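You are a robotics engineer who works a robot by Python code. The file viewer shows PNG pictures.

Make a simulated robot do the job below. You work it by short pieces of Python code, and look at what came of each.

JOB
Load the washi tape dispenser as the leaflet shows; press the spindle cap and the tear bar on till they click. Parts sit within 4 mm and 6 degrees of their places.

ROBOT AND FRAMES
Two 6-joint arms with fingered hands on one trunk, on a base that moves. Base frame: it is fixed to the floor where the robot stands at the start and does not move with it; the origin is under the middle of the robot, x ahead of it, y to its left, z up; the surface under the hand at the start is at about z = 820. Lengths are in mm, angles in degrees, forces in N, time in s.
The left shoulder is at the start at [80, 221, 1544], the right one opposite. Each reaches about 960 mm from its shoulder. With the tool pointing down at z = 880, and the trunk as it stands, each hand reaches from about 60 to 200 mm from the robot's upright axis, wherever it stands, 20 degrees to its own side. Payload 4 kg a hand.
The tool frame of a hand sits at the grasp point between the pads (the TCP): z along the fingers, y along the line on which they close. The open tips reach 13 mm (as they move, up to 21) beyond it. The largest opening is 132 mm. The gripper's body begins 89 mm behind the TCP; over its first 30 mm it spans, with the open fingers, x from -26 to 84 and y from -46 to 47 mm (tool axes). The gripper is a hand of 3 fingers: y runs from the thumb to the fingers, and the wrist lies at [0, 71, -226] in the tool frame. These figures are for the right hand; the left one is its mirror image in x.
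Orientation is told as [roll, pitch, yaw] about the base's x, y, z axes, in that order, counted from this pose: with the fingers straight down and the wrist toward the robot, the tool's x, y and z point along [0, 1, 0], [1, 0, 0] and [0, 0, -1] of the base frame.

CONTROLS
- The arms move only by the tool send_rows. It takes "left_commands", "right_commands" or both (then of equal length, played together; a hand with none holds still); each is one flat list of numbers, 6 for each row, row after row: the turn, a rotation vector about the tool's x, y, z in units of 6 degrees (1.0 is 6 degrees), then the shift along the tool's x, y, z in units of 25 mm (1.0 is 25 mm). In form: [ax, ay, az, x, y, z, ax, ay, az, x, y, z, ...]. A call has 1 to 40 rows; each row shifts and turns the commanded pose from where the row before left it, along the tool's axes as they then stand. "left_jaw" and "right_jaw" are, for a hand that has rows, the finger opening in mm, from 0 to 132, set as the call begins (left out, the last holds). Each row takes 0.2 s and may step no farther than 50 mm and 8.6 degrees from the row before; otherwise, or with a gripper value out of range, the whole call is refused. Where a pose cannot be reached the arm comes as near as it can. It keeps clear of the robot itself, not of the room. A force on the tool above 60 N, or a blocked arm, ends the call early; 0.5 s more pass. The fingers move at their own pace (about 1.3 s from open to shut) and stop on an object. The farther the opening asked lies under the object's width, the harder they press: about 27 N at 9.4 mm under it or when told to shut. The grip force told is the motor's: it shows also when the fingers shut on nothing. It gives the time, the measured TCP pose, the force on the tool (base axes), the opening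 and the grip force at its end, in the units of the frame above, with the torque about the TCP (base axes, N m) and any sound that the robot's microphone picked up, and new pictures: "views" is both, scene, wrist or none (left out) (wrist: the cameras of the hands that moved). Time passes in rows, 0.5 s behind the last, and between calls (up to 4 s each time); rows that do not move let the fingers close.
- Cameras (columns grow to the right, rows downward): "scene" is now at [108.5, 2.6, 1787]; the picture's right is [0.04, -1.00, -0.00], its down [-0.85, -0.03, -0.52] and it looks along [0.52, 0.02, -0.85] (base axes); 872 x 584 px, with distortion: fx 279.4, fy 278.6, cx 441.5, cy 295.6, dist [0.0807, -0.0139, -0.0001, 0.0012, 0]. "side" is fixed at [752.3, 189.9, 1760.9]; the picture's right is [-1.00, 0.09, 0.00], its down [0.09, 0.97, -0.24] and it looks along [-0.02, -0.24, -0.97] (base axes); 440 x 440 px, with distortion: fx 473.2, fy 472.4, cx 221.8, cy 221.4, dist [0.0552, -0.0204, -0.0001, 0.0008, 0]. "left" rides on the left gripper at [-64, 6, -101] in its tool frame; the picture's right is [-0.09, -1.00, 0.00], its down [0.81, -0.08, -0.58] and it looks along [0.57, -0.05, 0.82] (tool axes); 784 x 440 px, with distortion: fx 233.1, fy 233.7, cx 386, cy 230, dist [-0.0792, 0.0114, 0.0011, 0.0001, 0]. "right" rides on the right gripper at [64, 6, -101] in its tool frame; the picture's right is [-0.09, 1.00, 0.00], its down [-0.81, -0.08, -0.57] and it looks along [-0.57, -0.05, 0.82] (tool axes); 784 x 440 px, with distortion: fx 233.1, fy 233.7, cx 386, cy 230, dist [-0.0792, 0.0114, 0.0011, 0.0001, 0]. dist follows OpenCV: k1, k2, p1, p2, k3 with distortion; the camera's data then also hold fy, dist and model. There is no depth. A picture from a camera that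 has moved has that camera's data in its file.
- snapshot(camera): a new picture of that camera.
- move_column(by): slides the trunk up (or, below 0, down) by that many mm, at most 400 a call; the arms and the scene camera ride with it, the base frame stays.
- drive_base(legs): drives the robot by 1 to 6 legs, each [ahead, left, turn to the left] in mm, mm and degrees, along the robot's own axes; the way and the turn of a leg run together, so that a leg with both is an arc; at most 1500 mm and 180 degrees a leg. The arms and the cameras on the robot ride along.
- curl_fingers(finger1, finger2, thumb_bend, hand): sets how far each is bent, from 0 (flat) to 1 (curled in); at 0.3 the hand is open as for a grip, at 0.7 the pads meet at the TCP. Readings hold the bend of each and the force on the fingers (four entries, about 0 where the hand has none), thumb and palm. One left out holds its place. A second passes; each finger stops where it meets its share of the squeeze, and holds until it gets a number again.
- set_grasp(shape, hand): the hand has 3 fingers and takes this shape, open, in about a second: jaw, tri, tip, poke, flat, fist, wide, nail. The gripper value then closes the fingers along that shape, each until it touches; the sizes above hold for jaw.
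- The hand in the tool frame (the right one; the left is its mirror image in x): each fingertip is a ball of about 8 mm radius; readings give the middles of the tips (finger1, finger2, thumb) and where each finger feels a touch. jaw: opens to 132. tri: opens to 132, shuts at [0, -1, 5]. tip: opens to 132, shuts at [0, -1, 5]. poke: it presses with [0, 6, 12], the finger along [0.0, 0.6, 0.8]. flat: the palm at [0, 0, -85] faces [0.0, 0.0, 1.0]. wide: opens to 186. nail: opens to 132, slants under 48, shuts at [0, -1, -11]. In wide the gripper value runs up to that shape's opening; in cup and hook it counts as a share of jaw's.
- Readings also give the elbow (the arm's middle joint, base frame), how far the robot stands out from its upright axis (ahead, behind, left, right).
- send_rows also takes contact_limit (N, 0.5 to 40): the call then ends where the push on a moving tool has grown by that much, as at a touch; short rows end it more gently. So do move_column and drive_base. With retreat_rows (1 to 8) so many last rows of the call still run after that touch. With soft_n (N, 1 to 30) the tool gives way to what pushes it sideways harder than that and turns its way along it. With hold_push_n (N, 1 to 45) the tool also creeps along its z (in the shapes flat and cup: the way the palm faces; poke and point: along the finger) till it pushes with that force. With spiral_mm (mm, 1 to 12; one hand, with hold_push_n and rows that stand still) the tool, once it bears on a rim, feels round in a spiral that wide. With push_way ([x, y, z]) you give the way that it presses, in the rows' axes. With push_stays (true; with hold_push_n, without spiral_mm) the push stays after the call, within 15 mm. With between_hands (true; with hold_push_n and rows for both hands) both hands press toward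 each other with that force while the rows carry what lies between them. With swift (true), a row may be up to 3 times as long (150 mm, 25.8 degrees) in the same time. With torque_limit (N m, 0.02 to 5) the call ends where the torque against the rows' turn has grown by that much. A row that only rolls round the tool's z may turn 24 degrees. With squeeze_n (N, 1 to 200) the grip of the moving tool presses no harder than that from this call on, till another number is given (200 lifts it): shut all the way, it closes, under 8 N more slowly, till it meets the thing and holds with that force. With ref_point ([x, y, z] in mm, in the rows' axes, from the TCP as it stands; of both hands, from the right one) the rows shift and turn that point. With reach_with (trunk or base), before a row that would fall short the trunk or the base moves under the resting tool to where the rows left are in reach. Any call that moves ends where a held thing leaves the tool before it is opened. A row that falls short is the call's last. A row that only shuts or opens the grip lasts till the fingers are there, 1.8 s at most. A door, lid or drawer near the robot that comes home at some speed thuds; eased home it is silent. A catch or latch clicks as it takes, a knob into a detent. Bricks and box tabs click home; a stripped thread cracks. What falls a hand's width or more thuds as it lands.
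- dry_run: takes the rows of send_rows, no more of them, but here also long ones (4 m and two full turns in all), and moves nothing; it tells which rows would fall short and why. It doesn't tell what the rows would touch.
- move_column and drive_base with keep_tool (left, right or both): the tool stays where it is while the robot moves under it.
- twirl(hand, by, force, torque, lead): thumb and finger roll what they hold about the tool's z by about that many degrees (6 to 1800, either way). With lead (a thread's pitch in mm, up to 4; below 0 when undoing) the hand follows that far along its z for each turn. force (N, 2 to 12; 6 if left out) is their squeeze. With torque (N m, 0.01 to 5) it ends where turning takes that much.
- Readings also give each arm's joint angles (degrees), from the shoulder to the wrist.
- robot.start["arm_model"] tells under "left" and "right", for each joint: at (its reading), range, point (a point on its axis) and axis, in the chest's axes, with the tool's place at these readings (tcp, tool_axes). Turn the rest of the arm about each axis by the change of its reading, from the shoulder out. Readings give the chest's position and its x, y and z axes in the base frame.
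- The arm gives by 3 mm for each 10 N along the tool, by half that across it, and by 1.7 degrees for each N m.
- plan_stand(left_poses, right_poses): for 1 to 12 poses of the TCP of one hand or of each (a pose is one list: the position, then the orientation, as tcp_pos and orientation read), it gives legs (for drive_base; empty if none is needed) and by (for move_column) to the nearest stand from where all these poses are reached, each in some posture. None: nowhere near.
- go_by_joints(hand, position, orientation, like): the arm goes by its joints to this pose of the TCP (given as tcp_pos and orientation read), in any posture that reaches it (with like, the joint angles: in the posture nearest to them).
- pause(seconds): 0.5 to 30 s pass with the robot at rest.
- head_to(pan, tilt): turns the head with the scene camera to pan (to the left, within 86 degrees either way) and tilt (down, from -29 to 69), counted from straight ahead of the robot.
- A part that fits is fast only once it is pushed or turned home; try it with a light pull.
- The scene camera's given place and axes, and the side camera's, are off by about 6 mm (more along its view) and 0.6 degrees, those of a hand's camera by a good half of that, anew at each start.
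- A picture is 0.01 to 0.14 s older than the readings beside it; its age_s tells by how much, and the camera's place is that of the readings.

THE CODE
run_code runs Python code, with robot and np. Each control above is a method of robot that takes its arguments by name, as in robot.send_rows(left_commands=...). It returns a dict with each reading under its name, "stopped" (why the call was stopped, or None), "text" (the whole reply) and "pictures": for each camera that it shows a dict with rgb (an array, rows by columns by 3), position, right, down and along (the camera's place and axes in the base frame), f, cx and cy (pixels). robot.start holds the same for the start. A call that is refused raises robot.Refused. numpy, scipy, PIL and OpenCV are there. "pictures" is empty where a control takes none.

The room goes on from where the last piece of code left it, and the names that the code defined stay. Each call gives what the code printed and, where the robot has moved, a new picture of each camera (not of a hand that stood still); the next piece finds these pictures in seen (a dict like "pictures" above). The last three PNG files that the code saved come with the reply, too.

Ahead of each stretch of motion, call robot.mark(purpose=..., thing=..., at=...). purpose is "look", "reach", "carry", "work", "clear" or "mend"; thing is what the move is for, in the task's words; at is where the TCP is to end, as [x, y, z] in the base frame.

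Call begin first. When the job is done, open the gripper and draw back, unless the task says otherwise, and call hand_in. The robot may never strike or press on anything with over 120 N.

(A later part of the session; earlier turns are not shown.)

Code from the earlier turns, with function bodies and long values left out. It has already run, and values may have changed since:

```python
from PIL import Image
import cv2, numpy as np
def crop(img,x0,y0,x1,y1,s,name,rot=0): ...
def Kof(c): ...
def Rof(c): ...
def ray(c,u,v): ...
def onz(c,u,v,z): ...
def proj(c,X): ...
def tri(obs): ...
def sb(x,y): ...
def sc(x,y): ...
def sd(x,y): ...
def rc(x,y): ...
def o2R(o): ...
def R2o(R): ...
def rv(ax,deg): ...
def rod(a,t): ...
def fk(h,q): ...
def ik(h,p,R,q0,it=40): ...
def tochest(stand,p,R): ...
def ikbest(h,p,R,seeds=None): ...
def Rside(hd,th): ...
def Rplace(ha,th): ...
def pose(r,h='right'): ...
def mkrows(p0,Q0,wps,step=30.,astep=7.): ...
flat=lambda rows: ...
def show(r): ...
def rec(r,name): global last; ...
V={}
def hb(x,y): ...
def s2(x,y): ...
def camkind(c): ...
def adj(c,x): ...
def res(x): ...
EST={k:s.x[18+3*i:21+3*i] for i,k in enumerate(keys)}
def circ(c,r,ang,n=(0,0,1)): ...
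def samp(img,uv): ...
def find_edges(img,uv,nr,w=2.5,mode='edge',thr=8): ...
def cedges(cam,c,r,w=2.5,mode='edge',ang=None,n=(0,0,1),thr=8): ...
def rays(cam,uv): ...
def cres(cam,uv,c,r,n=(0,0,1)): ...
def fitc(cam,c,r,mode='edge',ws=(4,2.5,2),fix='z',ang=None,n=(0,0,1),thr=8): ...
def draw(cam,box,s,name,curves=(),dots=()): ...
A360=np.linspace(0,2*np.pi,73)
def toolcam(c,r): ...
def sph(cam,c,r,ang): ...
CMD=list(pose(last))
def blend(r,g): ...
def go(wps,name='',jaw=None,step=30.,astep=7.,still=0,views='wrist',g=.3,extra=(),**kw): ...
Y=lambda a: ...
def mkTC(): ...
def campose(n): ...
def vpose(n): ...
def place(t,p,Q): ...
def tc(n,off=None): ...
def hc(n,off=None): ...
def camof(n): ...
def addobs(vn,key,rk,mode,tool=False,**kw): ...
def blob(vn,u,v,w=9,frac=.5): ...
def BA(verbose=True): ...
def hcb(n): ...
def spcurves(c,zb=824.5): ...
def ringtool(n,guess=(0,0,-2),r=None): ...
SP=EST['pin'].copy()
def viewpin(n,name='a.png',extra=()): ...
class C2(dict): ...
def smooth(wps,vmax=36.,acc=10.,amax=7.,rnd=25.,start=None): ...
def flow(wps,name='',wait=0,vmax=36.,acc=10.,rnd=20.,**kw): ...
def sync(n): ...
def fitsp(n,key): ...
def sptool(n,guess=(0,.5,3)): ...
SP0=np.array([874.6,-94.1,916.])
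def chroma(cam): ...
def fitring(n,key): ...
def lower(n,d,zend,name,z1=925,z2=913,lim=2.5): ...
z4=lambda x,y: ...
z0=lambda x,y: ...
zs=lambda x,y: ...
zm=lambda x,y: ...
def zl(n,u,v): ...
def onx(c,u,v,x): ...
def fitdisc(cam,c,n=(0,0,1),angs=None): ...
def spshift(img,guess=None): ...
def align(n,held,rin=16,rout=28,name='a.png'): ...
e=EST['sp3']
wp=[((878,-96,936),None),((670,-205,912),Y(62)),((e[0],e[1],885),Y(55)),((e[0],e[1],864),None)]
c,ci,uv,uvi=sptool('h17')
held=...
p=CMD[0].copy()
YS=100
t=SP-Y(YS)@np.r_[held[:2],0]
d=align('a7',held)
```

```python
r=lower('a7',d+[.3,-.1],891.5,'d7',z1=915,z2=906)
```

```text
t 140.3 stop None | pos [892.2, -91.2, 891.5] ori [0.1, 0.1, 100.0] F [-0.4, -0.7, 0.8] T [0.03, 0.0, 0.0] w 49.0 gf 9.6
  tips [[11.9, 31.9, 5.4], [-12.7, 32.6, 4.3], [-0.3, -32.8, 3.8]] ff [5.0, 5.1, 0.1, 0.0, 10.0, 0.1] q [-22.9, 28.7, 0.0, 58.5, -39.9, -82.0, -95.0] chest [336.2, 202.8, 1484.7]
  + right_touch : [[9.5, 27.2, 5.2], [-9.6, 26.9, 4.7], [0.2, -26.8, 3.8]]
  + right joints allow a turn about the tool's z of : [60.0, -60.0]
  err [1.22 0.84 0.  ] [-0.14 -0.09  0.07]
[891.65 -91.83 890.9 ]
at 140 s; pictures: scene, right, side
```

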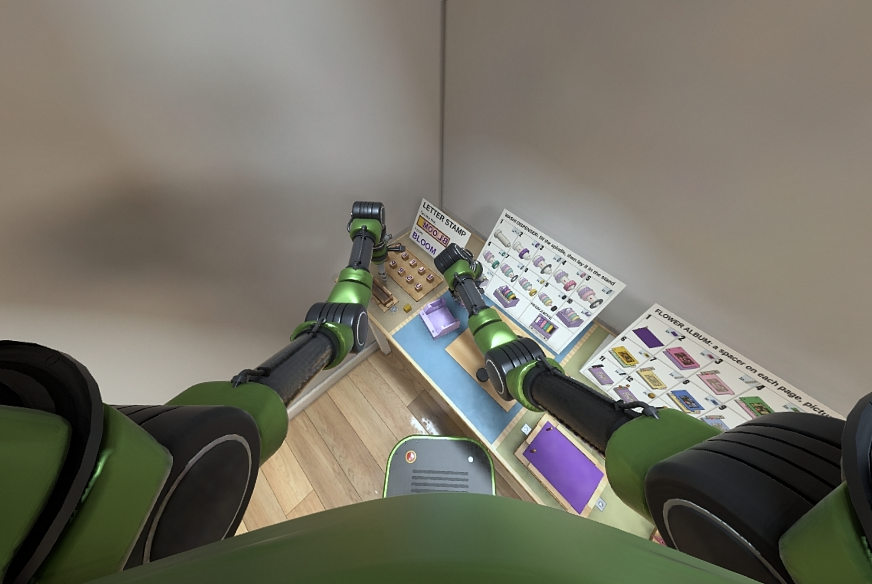

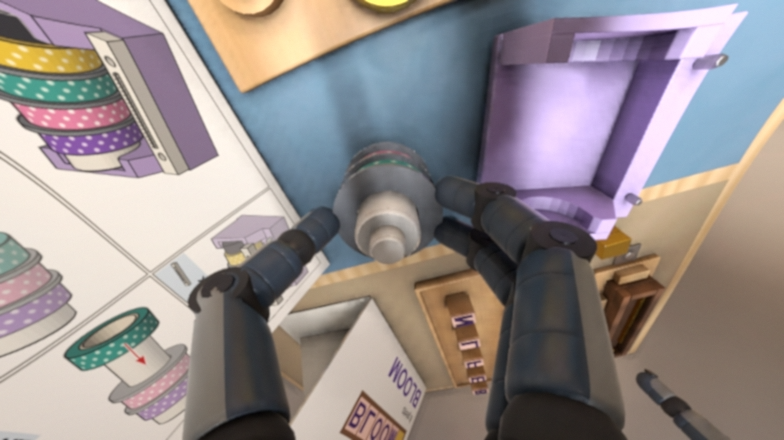

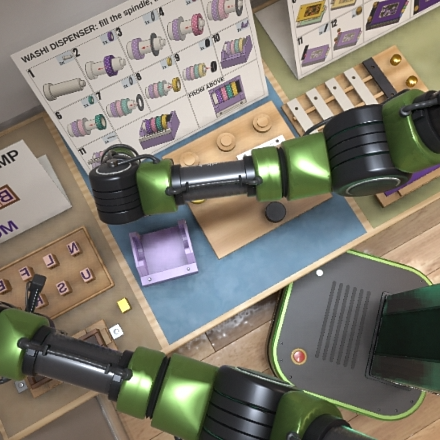

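```python
sync('d7')
robot.mark(purpose='clear',thing='third spacer',at=[891,-92,920])
r=flow([((891.4,-92,916),None)],'r8',wait=1,jaw=60,views='none',g=0.)
robot.mark(purpose='reach',thing='yellow tape roll',at=[774.9,-102.1,844])
e=EST['yellow']
r=flow([((880,-94,932),None),((800,-103,922),Y(116)),((e[0],e[1]-.5,895),Y(118)),((e[0],e[1]-.5,866),None)],'h18',vmax=38,acc=11,rnd=15,jaw=56)
c=fitring('h18','yellow');SP[:2]=SP0[:2]+spshift(robot.snapshot(camera='side')['pictures']['side']['rgb'])
```

```text
t 142.2 stop None | pos [891.0, -91.1, 915.5] ori [0.1, 0.0, 100.0] F [0.3, -0.1, 0.9] T [0.01, -0.01, 0.03] w 59.6 gf 0.0
  tips [[11.4, 36.5, 5.3], [-11.9, 36.8, 4.8], [0.3, -38.8, 3.5]] ff [0.1, 0.0, 0.0, 0.1, 0.0, 0.0] q [-22.9, 28.0, 0.0, 63.8, -39.5, -85.5, -97.9] chest [336.2, 202.8, 1484.6]
  + right joints allow a turn about the tool's z of : [80.0, -60.0]
  err [-0.4  0.9 -0.5] [-0.02  0.04  0.1 ]
t 144.2 stop None | pos [774.0, -103.8, 864.5] ori [0.1, 0.0, 118.1] F [-0.6, -0.5, -0.3] T [0.01, 0.0, -0.01] w 55.8 gf 0.0
  tips [[12.9, 35.8, 5.1], [-11.5, 36.4, 5.5], [-0.8, -36.8, 5.4]] ff [0.1, 0.0, 0.1, 0.0, 0.0, 0.0] q [-20.6, 5.2, 0.0, 87.5, -35.7, -73.7, -115.0] chest [336.3, 203.9, 1484.3]
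  + right joints allow a turn about the tool's z of : [70.0, -40.0]
  err [-0.85 -1.16 -1.5 ] [-0.05  0.09  0.1 ]
yellow [ 773.85 -102.41  845.63] 16.64 48 0.06 was [ 774.85 -102.14  845.63]
spindle at [891.24 -92.02] rms 9.9
at 144 s; pictures: scene, right, side
```

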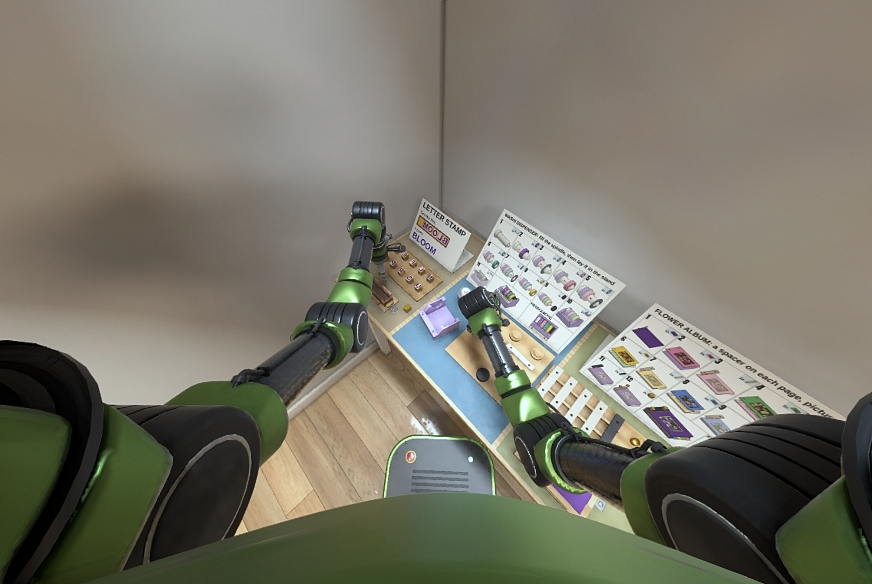

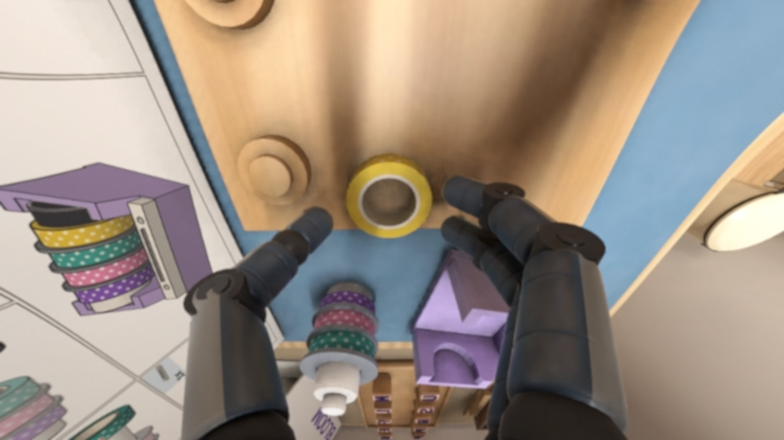

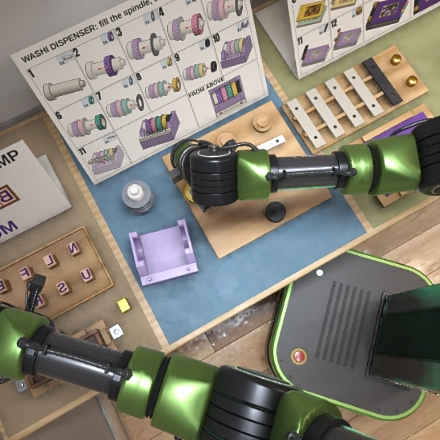

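```python
z=CMD[0][2];sync('h18');print(z,CMD[0]);CMD[0][2]=(CMD[0][2]+z)/2;t=c+[.4,.2,0]-Y(118)@[0,.4,0]
r=flow([((t[0],t[1],855),Y(118)),((t[0],t[1],844.2),None)],'h19',acc=6,rnd=2,views='none')
r=go([],'g9',jaw=0,squeeze_n=12,still=3,g=0)
held=ringtool('g9')[0];print(held,vpose('g9')[0])
```

```text
865.55 [ 773.43 -103.43  864.66]
t 145.2 stop None | pos [774.3, -102.5, 845.8] ori [0.1, -0.1, 118.1] F [0.4, 0.0, -0.3] T [0.01, 0.0, -0.01] w 55.8 gf 0.0
  tips [[12.9, 35.8, 5.1], [-11.5, 36.4, 5.5], [-0.8, -36.8, 5.4]] ff [0.0, 0.1, 0.1, 0.1, 0.0, 0.0] q [-20.8, 5.5, 0.0, 83.8, -36.3, -71.0, -112.8] chest [336.3, 203.9, 1484.3]
  + right joints allow a turn about the tool's z of : [80.0, -40.0]
  err [-0.14  0.06  1.6 ] [0.04 0.14 0.1 ]
t 146.5 stop None | pos [774.1, -102.6, 845.7] ori [0.1, -0.1, 118.1] F [0.0, -0.2, 0.8] T [-0.01, -0.03, 0.01] w 43.3 gf 12.3
  tips [[11.8, 28.7, 4.9], [-11.9, 29.9, 5.0], [-0.1, -30.6, 4.6]] ff [4.3, 5.9, 0.0, 0.0, 10.3, 0.1] q [-20.8, 5.5, 0.0, 83.8, -36.3, -71.0, -112.8] chest [336.3, 203.9, 1484.2]
  + left_mean force : [0.01, 0.04, 0.14]
  + right_mean force : [-0.23, 0.03, 0.07]
  + right_touch : [[7.5, 24.3, 5.1], [-9.8, 25.7, 4.8], [-1.2, -23.2, 4.0]]
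  + right joints allow a turn about the tool's z of : [80.0, -40.0]
  err [-0.29 -0.06  1.02] [0.03 0.09 0.07]
[-2.5   0.8   1.64] [ 773.26 -102.26  845.68]
at 147 s; pictures: scene, right, side
```

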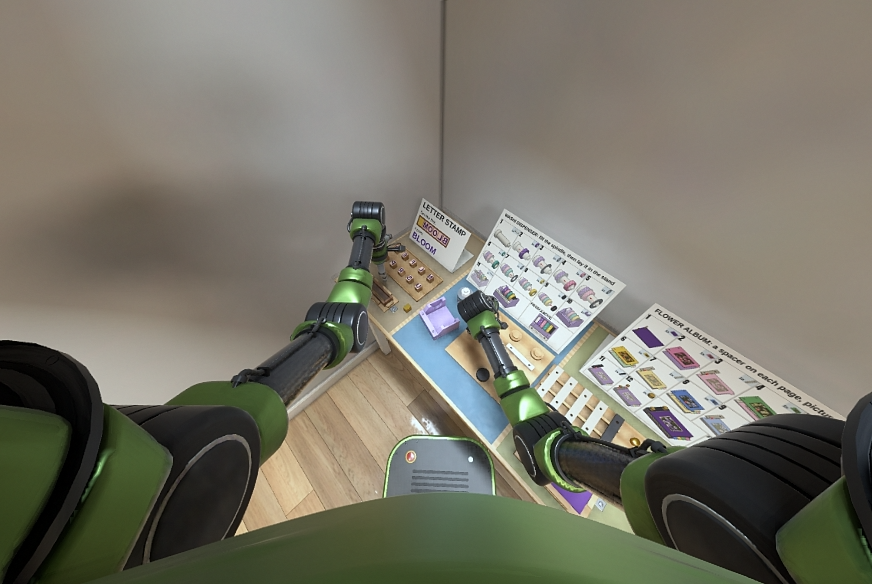

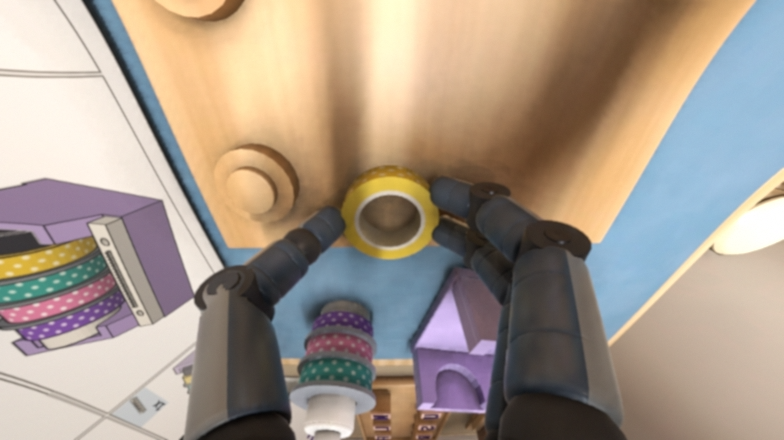

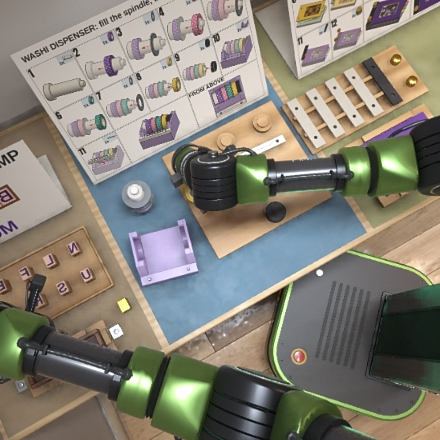

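```python
held=fitc(tc('g9'),np.array([0,0,-.5]),17,'ridge',ws=(4,2.5,2.5),thr=25,fix='z')[0];print(held)
robot.mark(purpose='carry',thing='yellow tape roll onto the spindle',at=[891,-92,905])
p=CMD[0].copy();YS=110;t=SP-Y(YS)@np.r_[held[:2],0]
r=flow([(p+[0,0,40],None),((800,-101,932),None),((850,-96,946),Y(YS)),((t[0],t[1],944),None),((t[0],t[1],934),None)],'a8',vmax=32,acc=9,rnd=13)
held=fitc(tc('a8'),held,17,'ridge',ws=(4,2.5,2.5),thr=25,fix='z')[0];print(held)
d=align('a8',held,17.07,24.6)
```

```text
[-1.09  0.89 -0.5 ]
t 148.9 stop None | pos [892.0, -92.5, 934.1] ori [0.0, 0.0, 110.3] F [0.9, -0.3, -0.1] T [0.0, 0.0, 0.02] w 43.1 gf 11.6
  tips [[11.8, 28.7, 4.9], [-11.6, 31.1, 4.5], [-0.1, -30.6, 4.6]] ff [4.8, 5.9, 0.0, 0.1, 10.4, 0.0] q [-22.5, 25.6, 0.0, 70.6, -37.7, -82.2, -109.2] chest [336.6, 204.2, 1484.2]
  + right_touch : [[8.1, 23.9, 4.8], [-10.3, 25.0, 4.7], [-1.2, -23.3, 4.0]]
  + right joints allow a turn about the tool's z of : [290.0, -50.0]
  err [1.48 0.73 0.1 ] [0.  0.  0.3]
[-1.22  0.8  -0.5 ]
held [892.16 -91.3  934.64] shaft [892.55 -91.84 906.  ] 15 0.19 shift [ 0.39 -0.55]
at 149 s; pictures: scene, right, side, a.png
```

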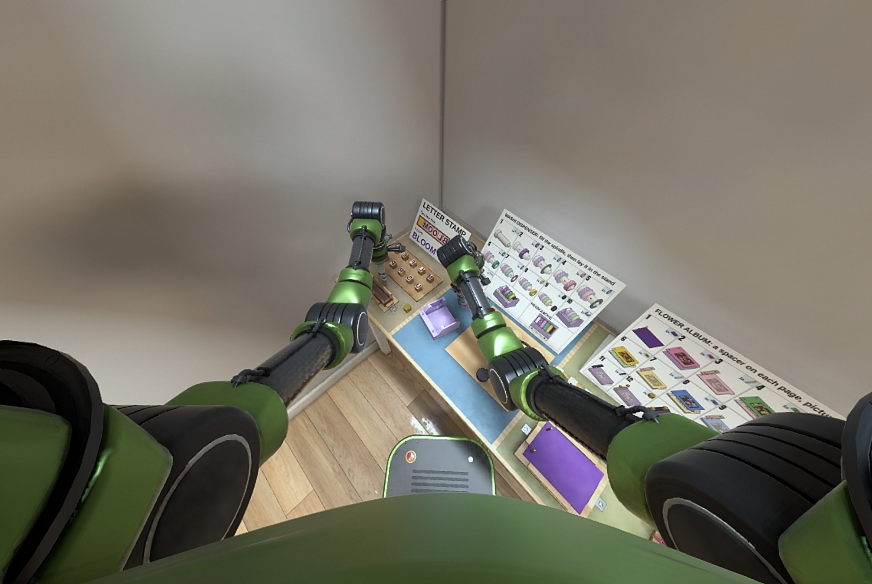

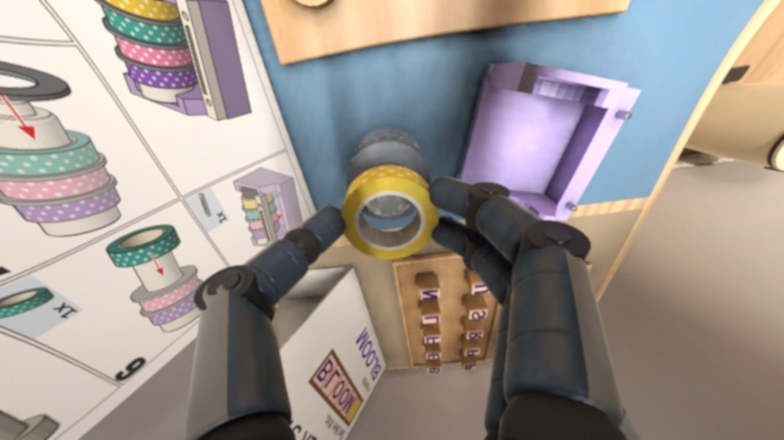

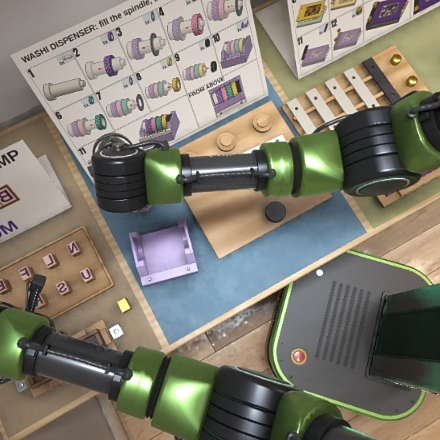

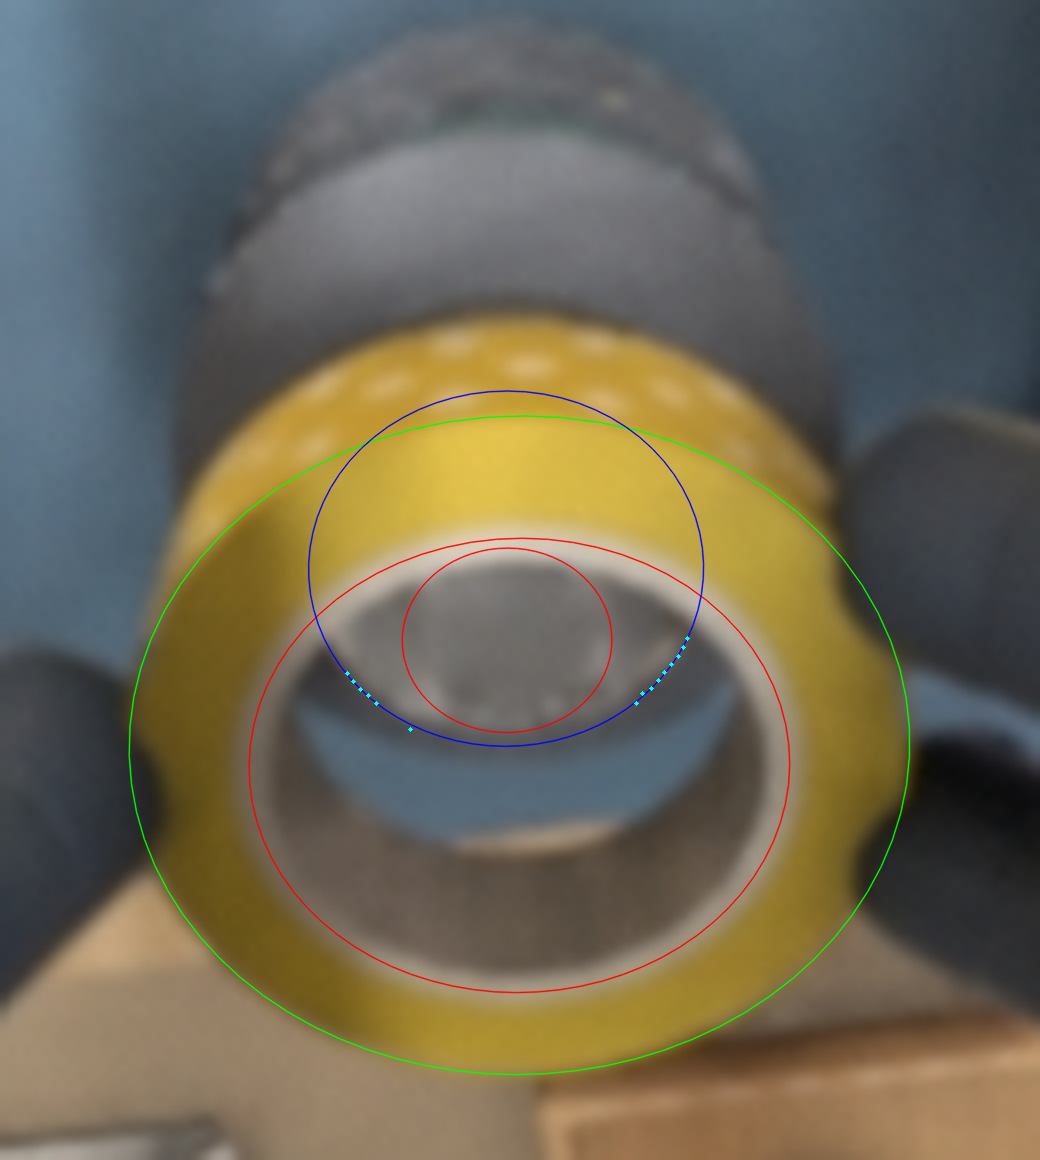

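```python
cam=hc('a8');p,Q=vpose('a8');hcen=p+Q@held
c2,_,uv,e=fitc(cam,np.r_[SP[:2],906],15,'down',ws=(2.5,2,1.5),fix='zr',ang=20+np.linspace(-65,65,40),thr=2);print(c2,len(uv),e,c2[:2]-hcen[:2])
d=np.clip((c2[:2]+SP[:2])/2-hcen[:2],-1.2,1.2);print(d)
r=lower('a8',d,904.3,'d8',z1=925,z2=913)
```

```text
[891.5 -92.3 906. ] 31 0.28013850301453325 [-0.65 -1.  ]
[-0.78 -0.87]
t 151.5 stop None | pos [889.7, -94.5, 904.1] ori [0.0, 0.0, 110.3] F [0.5, 0.2, 0.7] T [-0.02, -0.01, -0.03] w 43.1 gf 12.4
  tips [[11.8, 28.7, 4.9], [-11.6, 31.1, 4.5], [-0.1, -30.6, 4.6]] ff [4.8, 5.9, 0.0, 0.0, 10.4, 0.1] q [-22.4, 25.6, 0.0, 65.8, -38.1, -78.3, -106.3] chest [336.7, 204.2, 1484.2]
  + right_touch : [[7.4, 23.8, 4.8], [-9.5, 24.0, 5.7], [-0.7, -23.1, 3.8]]
  + right joints allow a turn about the tool's z of : [80.0, -50.0]
  err [-0.61 -1.16 -0.2 ] [-0.04 -0.04 -0.01]
[889.6  -94.49 904.56]
at 152 s; pictures: scene, right, side
```

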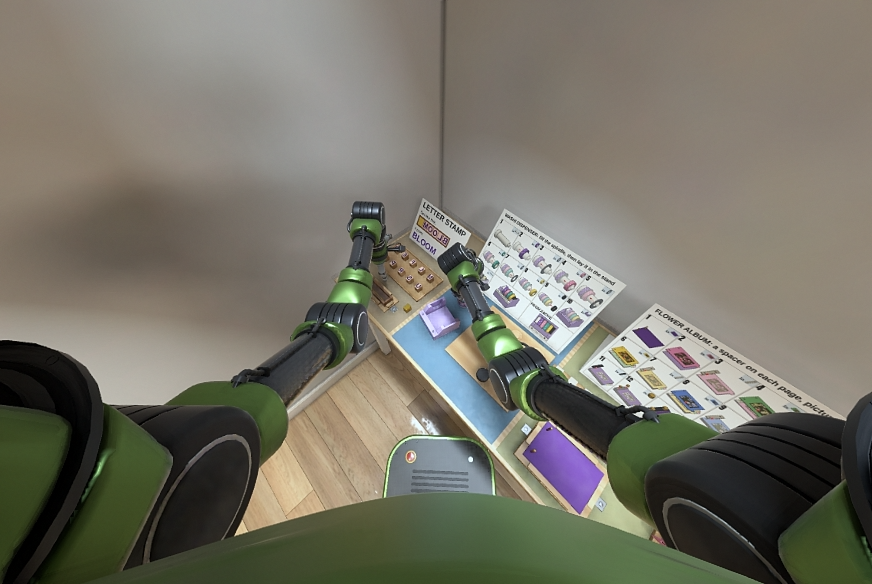

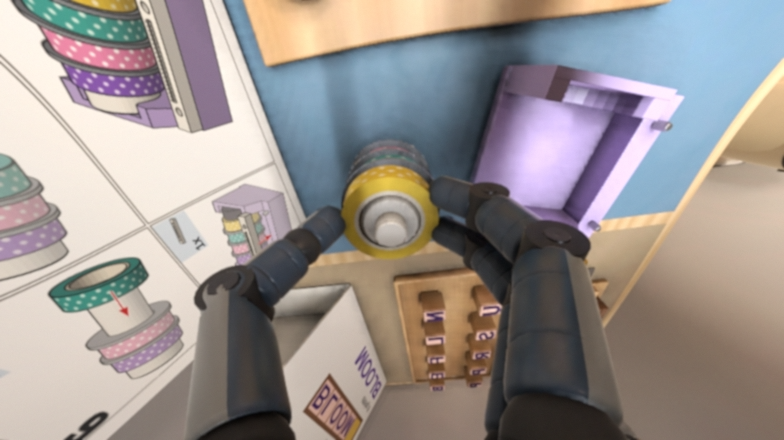

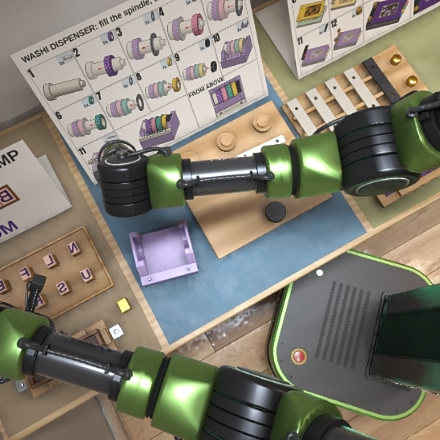

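```python
sync('d8')
robot.mark(purpose='clear',thing='yellow tape roll',at=[890,-93,935])
r=flow([((890.3,-93.3,934),None)],'r9',wait=1,jaw=58,g=0.)
cam=hc('r9')
cp,rp,uvp,e=fitc(cam,np.r_[SP[:2],916],7,'edge',ws=(3,2,1.5),fix='z',thr=2);print('pin',cp,rp,len(uvp),e)
cs_,rs,uvs,e=fitc(cam,np.r_[SP[:2],906.5],14.5,'down',ws=(3,2,1.5),fix='z',thr=2);print('shaft',cs_,rs,len(uvs),e)
draw(cam,(335,120,445,250),10,'a.png',[circ(cp,rp,A360),circ(cs_,rs,A360)],[uvp,uvs]);
```

```text
t 153.6 stop None | pos [891.3, -92.5, 934.4] ori [-0.1, 0.0, 110.3] F [0.4, -0.4, -0.2] T [-0.01, 0.01, -0.01] w 57.3 gf 0.0
  tips [[11.9, 35.4, 4.3], [-12.5, 37.5, 4.8], [-1.0, -38.0, 3.6]] ff [0.0, 0.0, 0.0, 0.0, 0.0, 0.1] q [-22.5, 25.4, 0.0, 70.8, -37.6, -82.2, -109.1] chest [336.7, 204.2, 1484.2]
  + right joints allow a turn about the tool's z of : [290.0, -50.0]
  err [1.  0.8 0.4] [-0.04 -0.08  0.01]
pin [892.53 -92.21 916.  ] 7.693028428126549 30 0.2256085555615346
shaft [892.05 -92.29 906.5 ] 14.078063376482927 46 0.20073683533538408
at 154 s; pictures: scene, right, side, a.png
```

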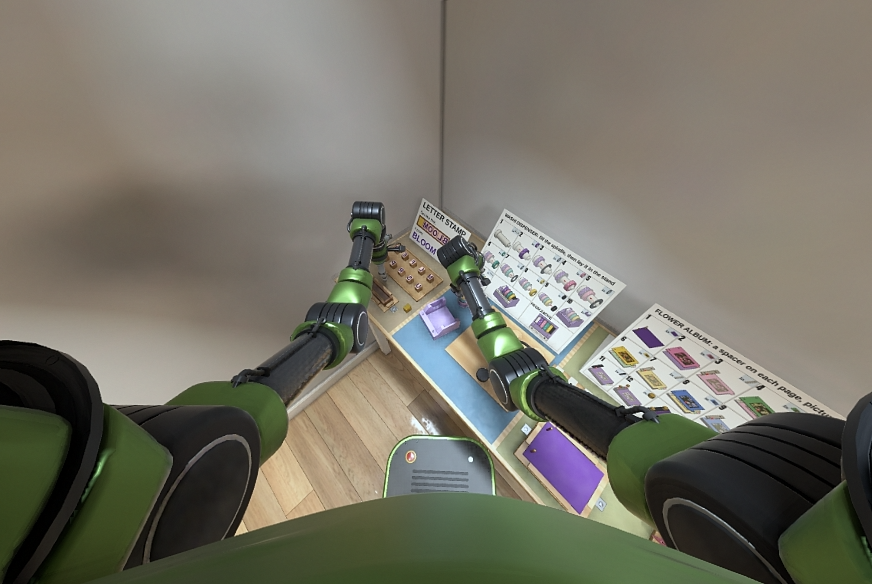

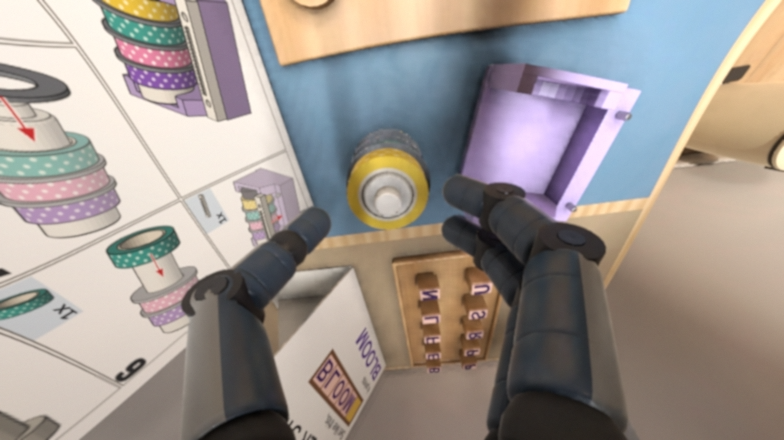

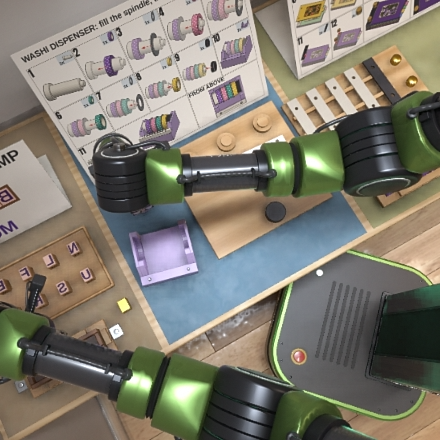

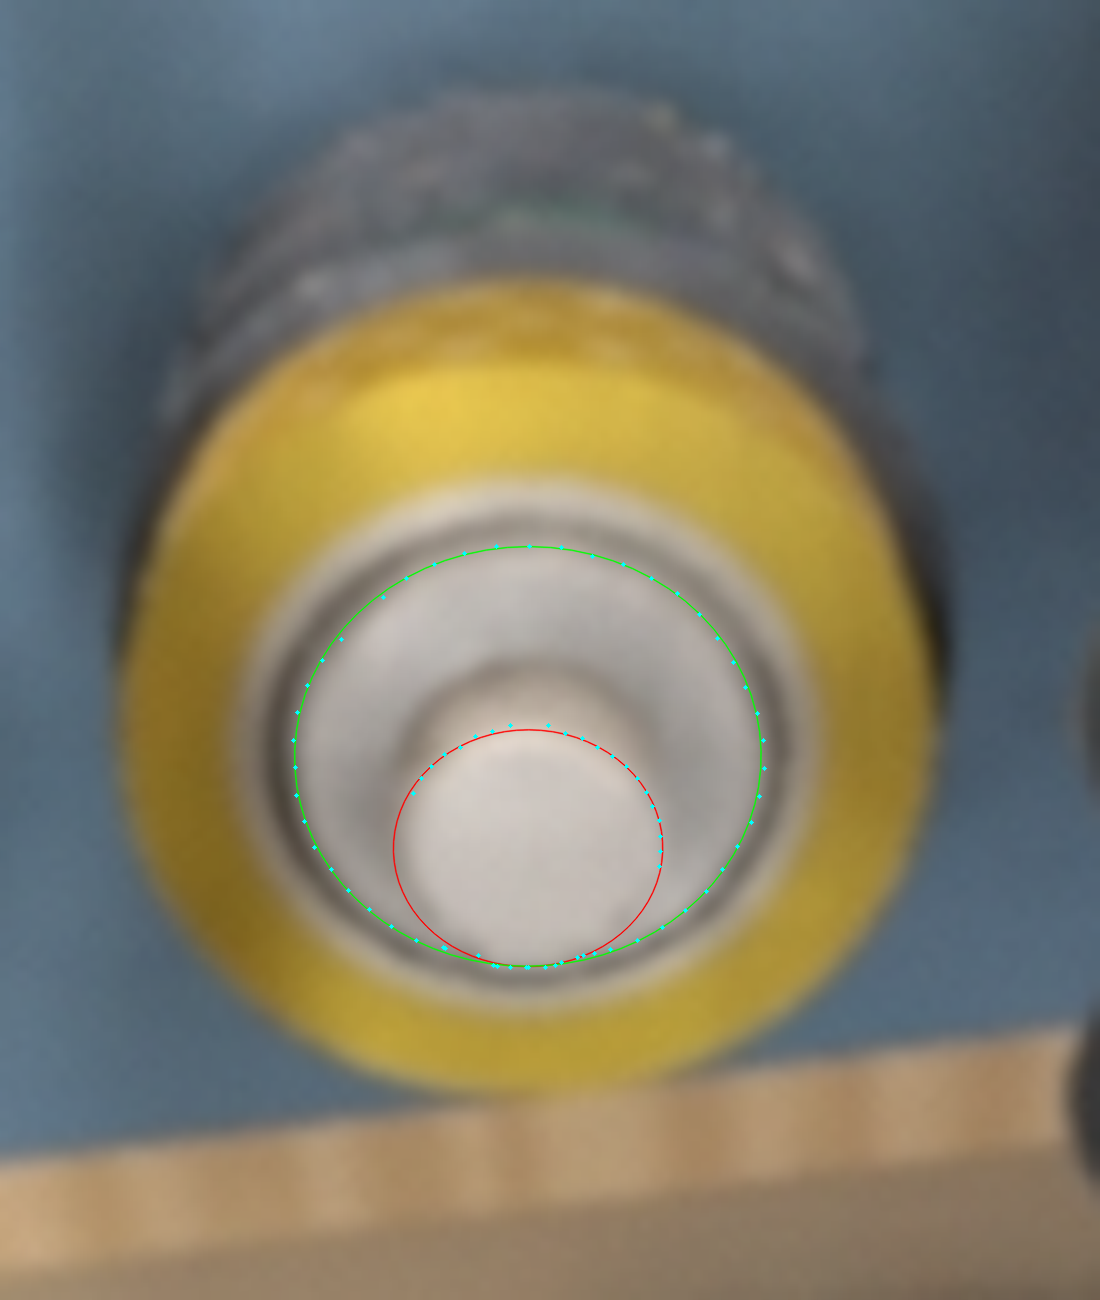

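```python
SP[:2]=[892.1,-92.3];sync('r9')
robot.mark(purpose='reach',thing='spindle cap',at=[620.3,-43.8,843.5])
e=EST['cap']
r=flow([((850,-90,936),None),((670,-55,912),None),((e[0],e[1]-.7,888),Y(110)),((e[0],e[1]-.7,864),None)],'h20',vmax=45,acc=12,rnd=15,jaw=50)
cc,rc_,uv,e=fitc(hc('h20'),EST['cap'],21,'up',ws=(4,2,1.5),fix='z',ang=20+np.linspace(-100,100,40));print(cc,rc_,len(uv),e)
draw(hc('h20'),(335,140,445,250),10,'a.png',[circ(cc,21,A360),circ(np.r_[cc[:2],830],21,A360)],[uv]);
```

```text
t 156.1 stop None | pos [621.0, -44.0, 863.4] ori [-0.2, 0.2, 109.8] F [0.6, 0.6, -0.3] T [0.04, 0.0, 0.01] w 49.8 gf 0.0
  tips [[12.1, 32.5, 5.9], [-12.0, 33.0, 4.1], [0.2, -33.5, 3.9]] ff [0.0, 0.0, 0.1, 0.0, 0.0, 0.0] q [-33.4, -16.2, 0.0, 108.6, -39.8, -86.1, -97.8] chest [335.2, 203.0, 1484.0]
  + right joints allow a turn about the tool's z of : [40.0, -60.0]
  err [ 0.68  0.45 -0.6 ] [-0.12 -0.26 -0.2 ]
[620.62 -43.83 843.26] 20.670917721696814 40 0.08489146976313687
at 156 s; pictures: scene, right, side, a.png
```

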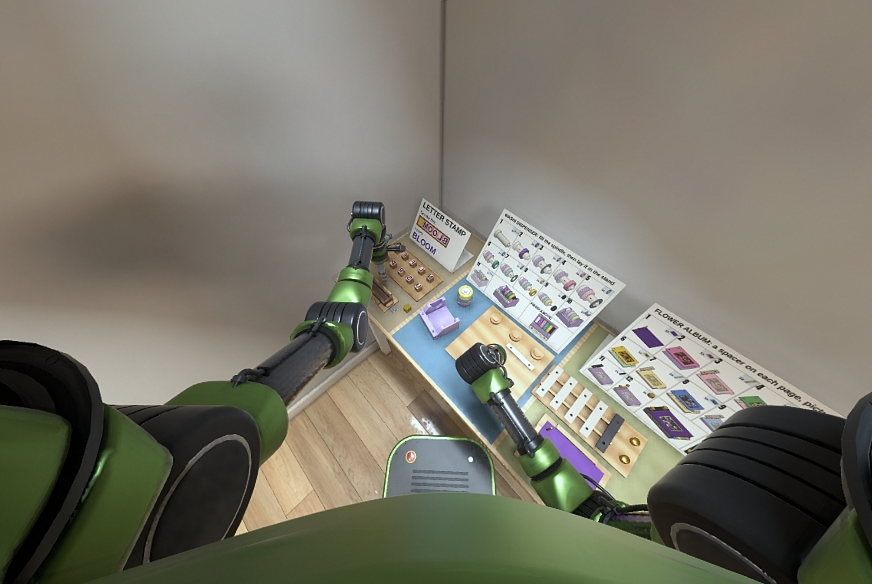

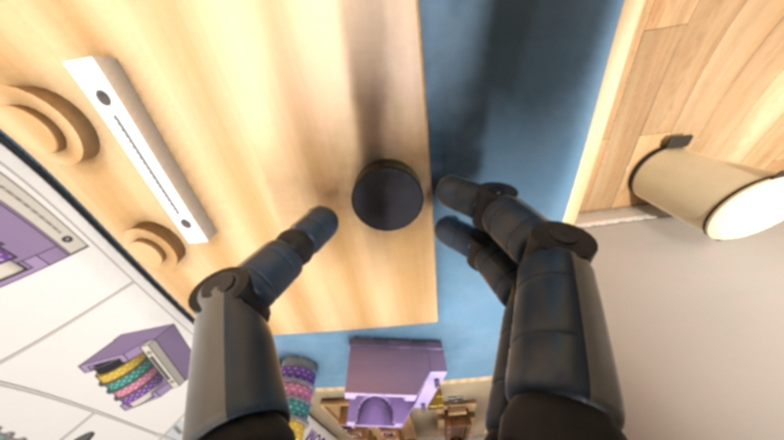

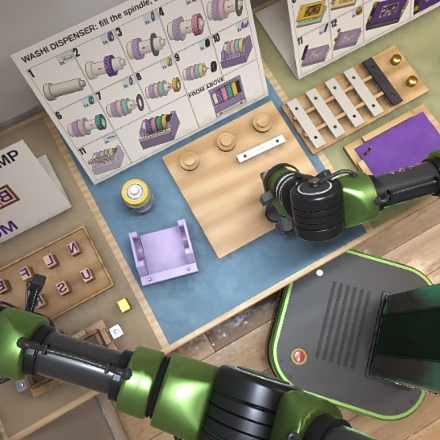

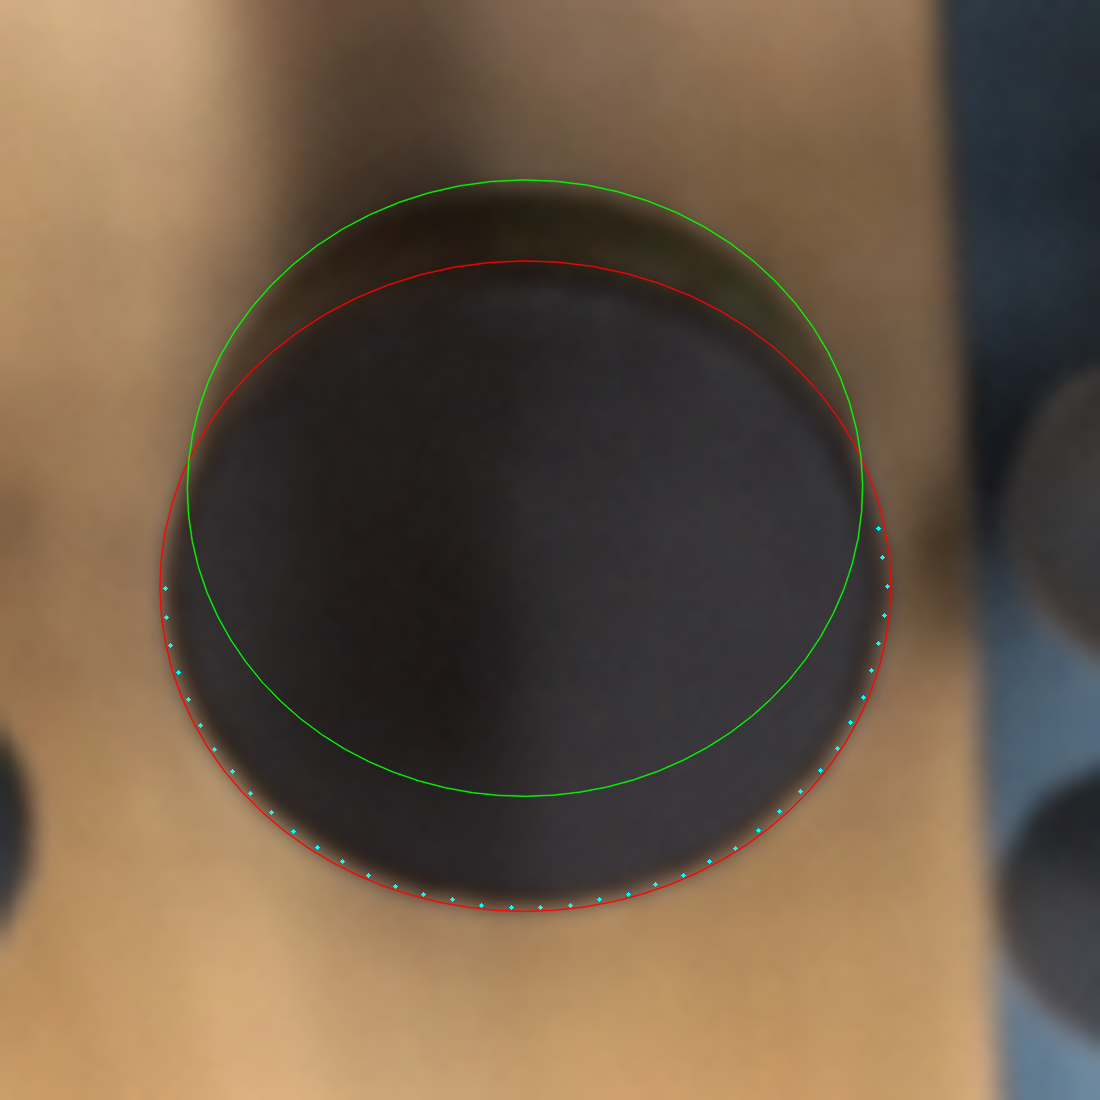

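```python
z=CMD[0][2];sync('h20');CMD[0][2]=(CMD[0][2]+z)/2;t=cc-Y(110)@[0,.8,0]
r=flow([((t[0],t[1],854),Y(110)),((t[0],t[1],844.3),None)],'h21',acc=6,rnd=2,views='none')
r=go([],'g10',jaw=0,squeeze_n=25,still=4,g=0)
p,Q=vpose('g10');print(p)
def captool(n,z):
    t_=tc(n);c,rr,uv,e=fitc(t_,np.array([0,.8,z]),20.7,'up',ws=(3,2,1.5),fix='z',ang=180+np.linspace(-100,100,50),thr=3);print('top',c,rr,len(uv),e)
    c2,rr2,uv2,e=fitc(t_,np.array([c[0],c[1],z+12.5]),20.7,'up',ws=(2.5,2,1.5),fix='zr',ang=np.linspace(-45,45,30),thr=3);print('bottom',c2,len(uv2),e)
    draw(t_,(335,150,445,270),9,'a.png',[circ(c,rr,A360),circ(c2,20.7,A360)],[uv,uv2]);return c,c2
ct,cb=captool('g10',p[2]-843.3)
```

```text
t 157.1 stop None | pos [621.2, -45.0, 845.7] ori [0.2, -0.2, 109.8] F [0.2, 0.1, 0.8] T [0.0, -0.04, 0.03] w 49.8 gf 0.0
  tips [[12.1, 32.5, 5.9], [-12.0, 33.0, 4.1], [0.2, -33.5, 3.9]] ff [0.1, 0.0, 0.0, 0.0, 0.0, 0.0] q [-32.9, -15.7, 0.0, 105.1, -39.6, -83.9, -96.6] chest [334.9, 203.0, 1484.0]
  + right joints allow a turn about the tool's z of : [50.0, -60.0]
  err [ 0.31 -0.42  1.4 ] [ 0.12  0.26 -0.2 ]
t 158.9 stop None | pos [621.1, -45.0, 845.4] ori [0.2, -0.2, 109.8] F [-0.1, 1.1, 1.2] T [-0.02, -0.01, 0.03] w 34.8 gf 25.1
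  tips [[12.3, 23.4, 5.2], [-12.1, 25.9, 5.5], [0.0, -23.8, 2.5]] ff [11.7, 13.4, 0.1, 0.0, 23.8, 0.1] q [-32.9, -15.7, 0.0, 105.1, -39.6, -83.8, -96.6] chest [335.0, 203.0, 1483.9]
  + left_mean force : [0.09, 0.26, 0.03]
  + right_mean force : [-0.1, -0.15, 0.18]
  + right_touch : [[8.8, 19.6, 6.3], [-8.4, 20.8, 4.7], [-0.8, -18.8, 3.0]]
  + right joints allow a turn about the tool's z of : [50.0, -60.0]
  err [ 0.12 -0.29  0.68] [ 0.08  0.18 -0.14]
[620.57 -44.84 845.57]
top [-2.6   0.59  2.27] 20.71152946284956 34 0.12442659498237611
bottom [-1.43  0.56 14.77] 28 0.16594437117947214
at 159 s; pictures: scene, right, side, a.png
```

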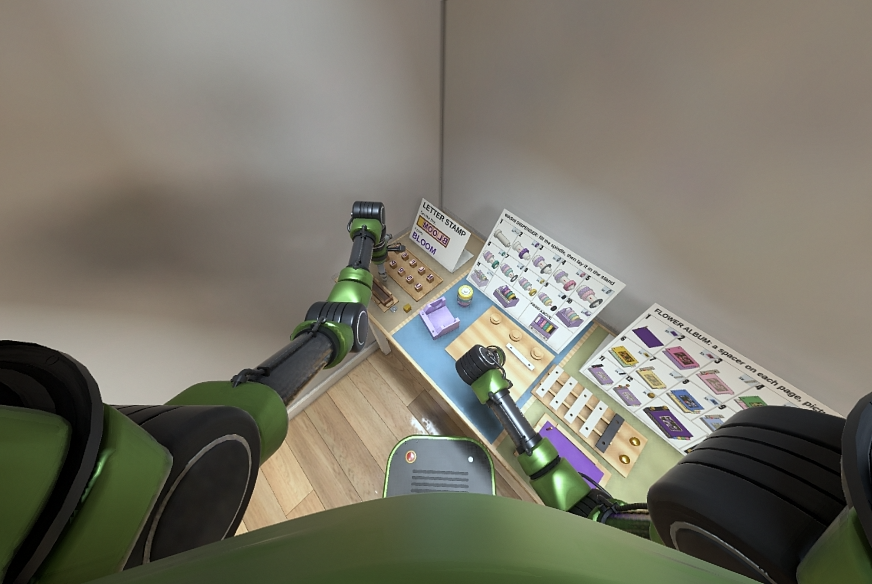

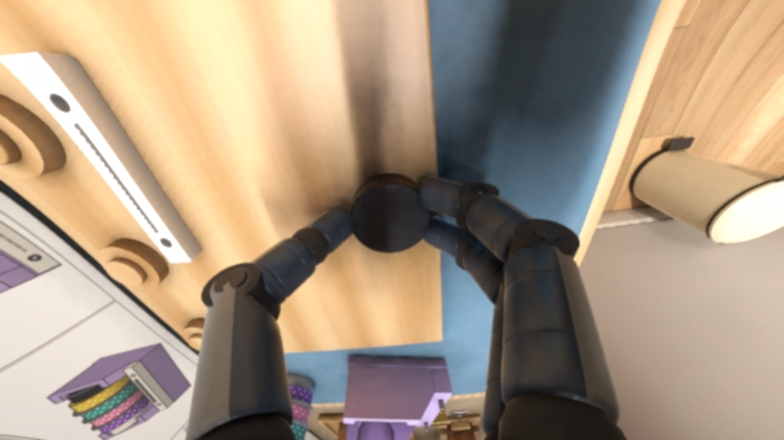

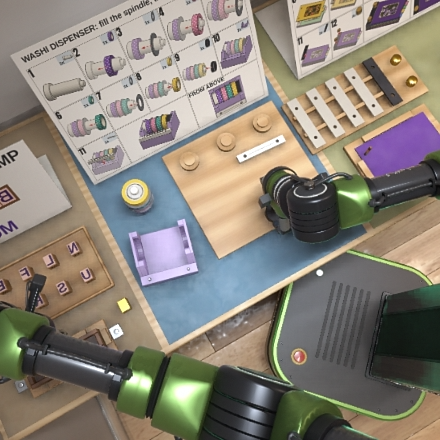

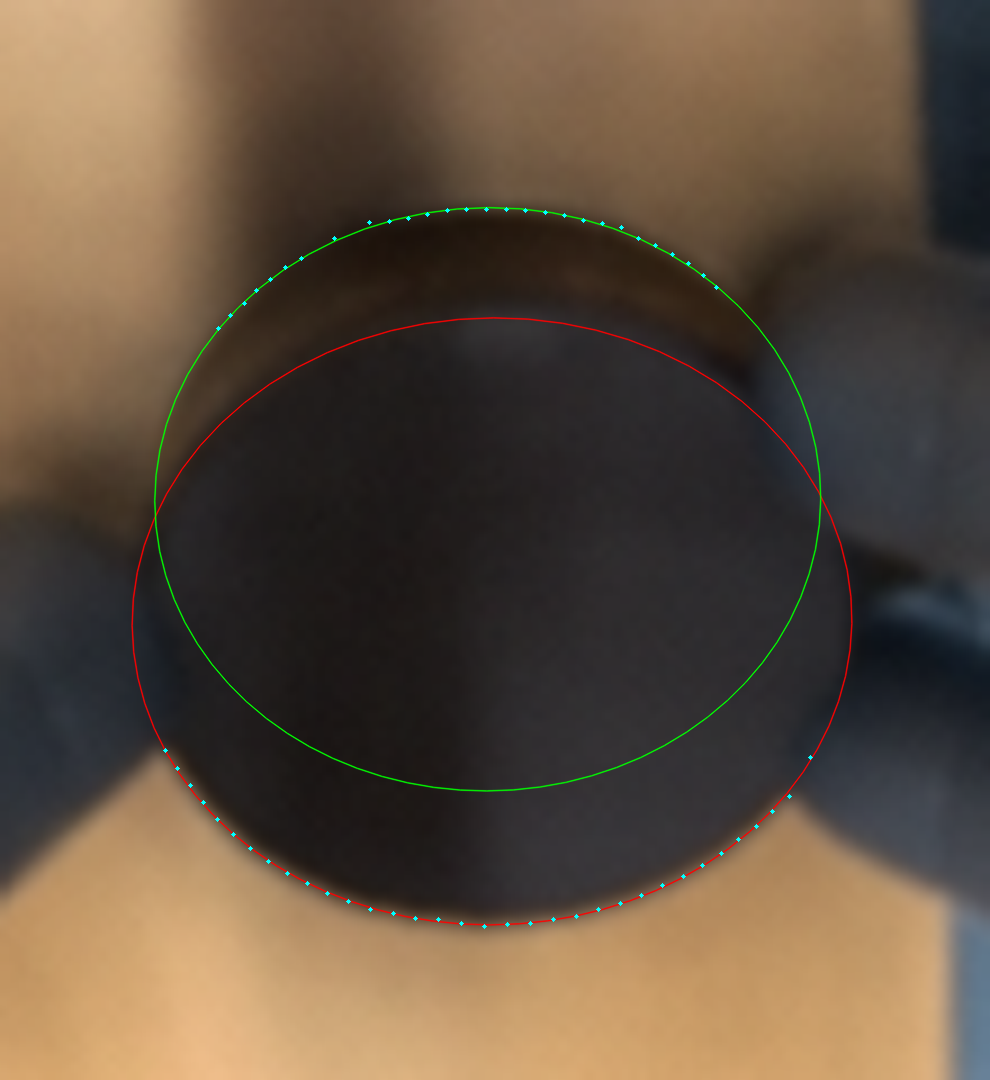

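```python
robot.mark(purpose='carry',thing='spindle cap onto the spindle',at=[891,-93,922])
held=np.array([-1.5,.6,1.3]);sync('g10');p=CMD[0].copy();YS=110.3;t=SP-Y(YS)@np.r_[held[:2],0]
r=flow([(p+[0,0,30],None),((700,-75,915),None),((820,-98,946),Y(YS)),((t[0],t[1],945),None),((t[0],t[1],935),None)],'a9',vmax=36,acc=9,rnd=13)
ct,cb=captool('a9',1.5)
a=draw(V['r9'],(335,115,445,265),7,None);b=draw(V['a9'],(335,115,445,265),7,None);Image.fromarray(np.hstack([a,b])).save('b.png');print(vpose('r9')[0],vpose('a9')[0])
```

```text
t 161.9 stop None | pos [891.4, -92.4, 934.7] ori [0.3, 0.2, 110.3] F [-0.8, -0.4, -0.2] T [-0.02, -0.01, 0.01] w 34.7 gf 25.4
  tips [[12.3, 23.4, 5.2], [-12.1, 25.9, 5.5], [0.0, -23.8, 2.5]] ff [11.8, 13.4, 0.0, 0.1, 23.7, 0.0] q [-22.7, 25.6, 0.0, 70.8, -37.9, -82.5, -109.4] chest [337.1, 202.6, 1485.0]
  + right_touch : [[9.4, 19.8, 6.4], [-9.0, 21.4, 5.0], [-0.5, -19.3, 3.2]]
  + right joints allow a turn about the tool's z of : [290.0, -50.0]
  err [ 0.5   0.98 -0.3 ] [-0.29  0.21 -0.  ]
top [-2.39  0.5   1.5 ] 20.317991616658183 34 0.1332995932097634
bottom [-1.24  0.64 14.  ] 10 0.27150758911159667
[891.36 -92.47 933.97] [891.04 -92.15 935.26]
at 162 s; pictures: scene, right, side, a.png, b.png
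```

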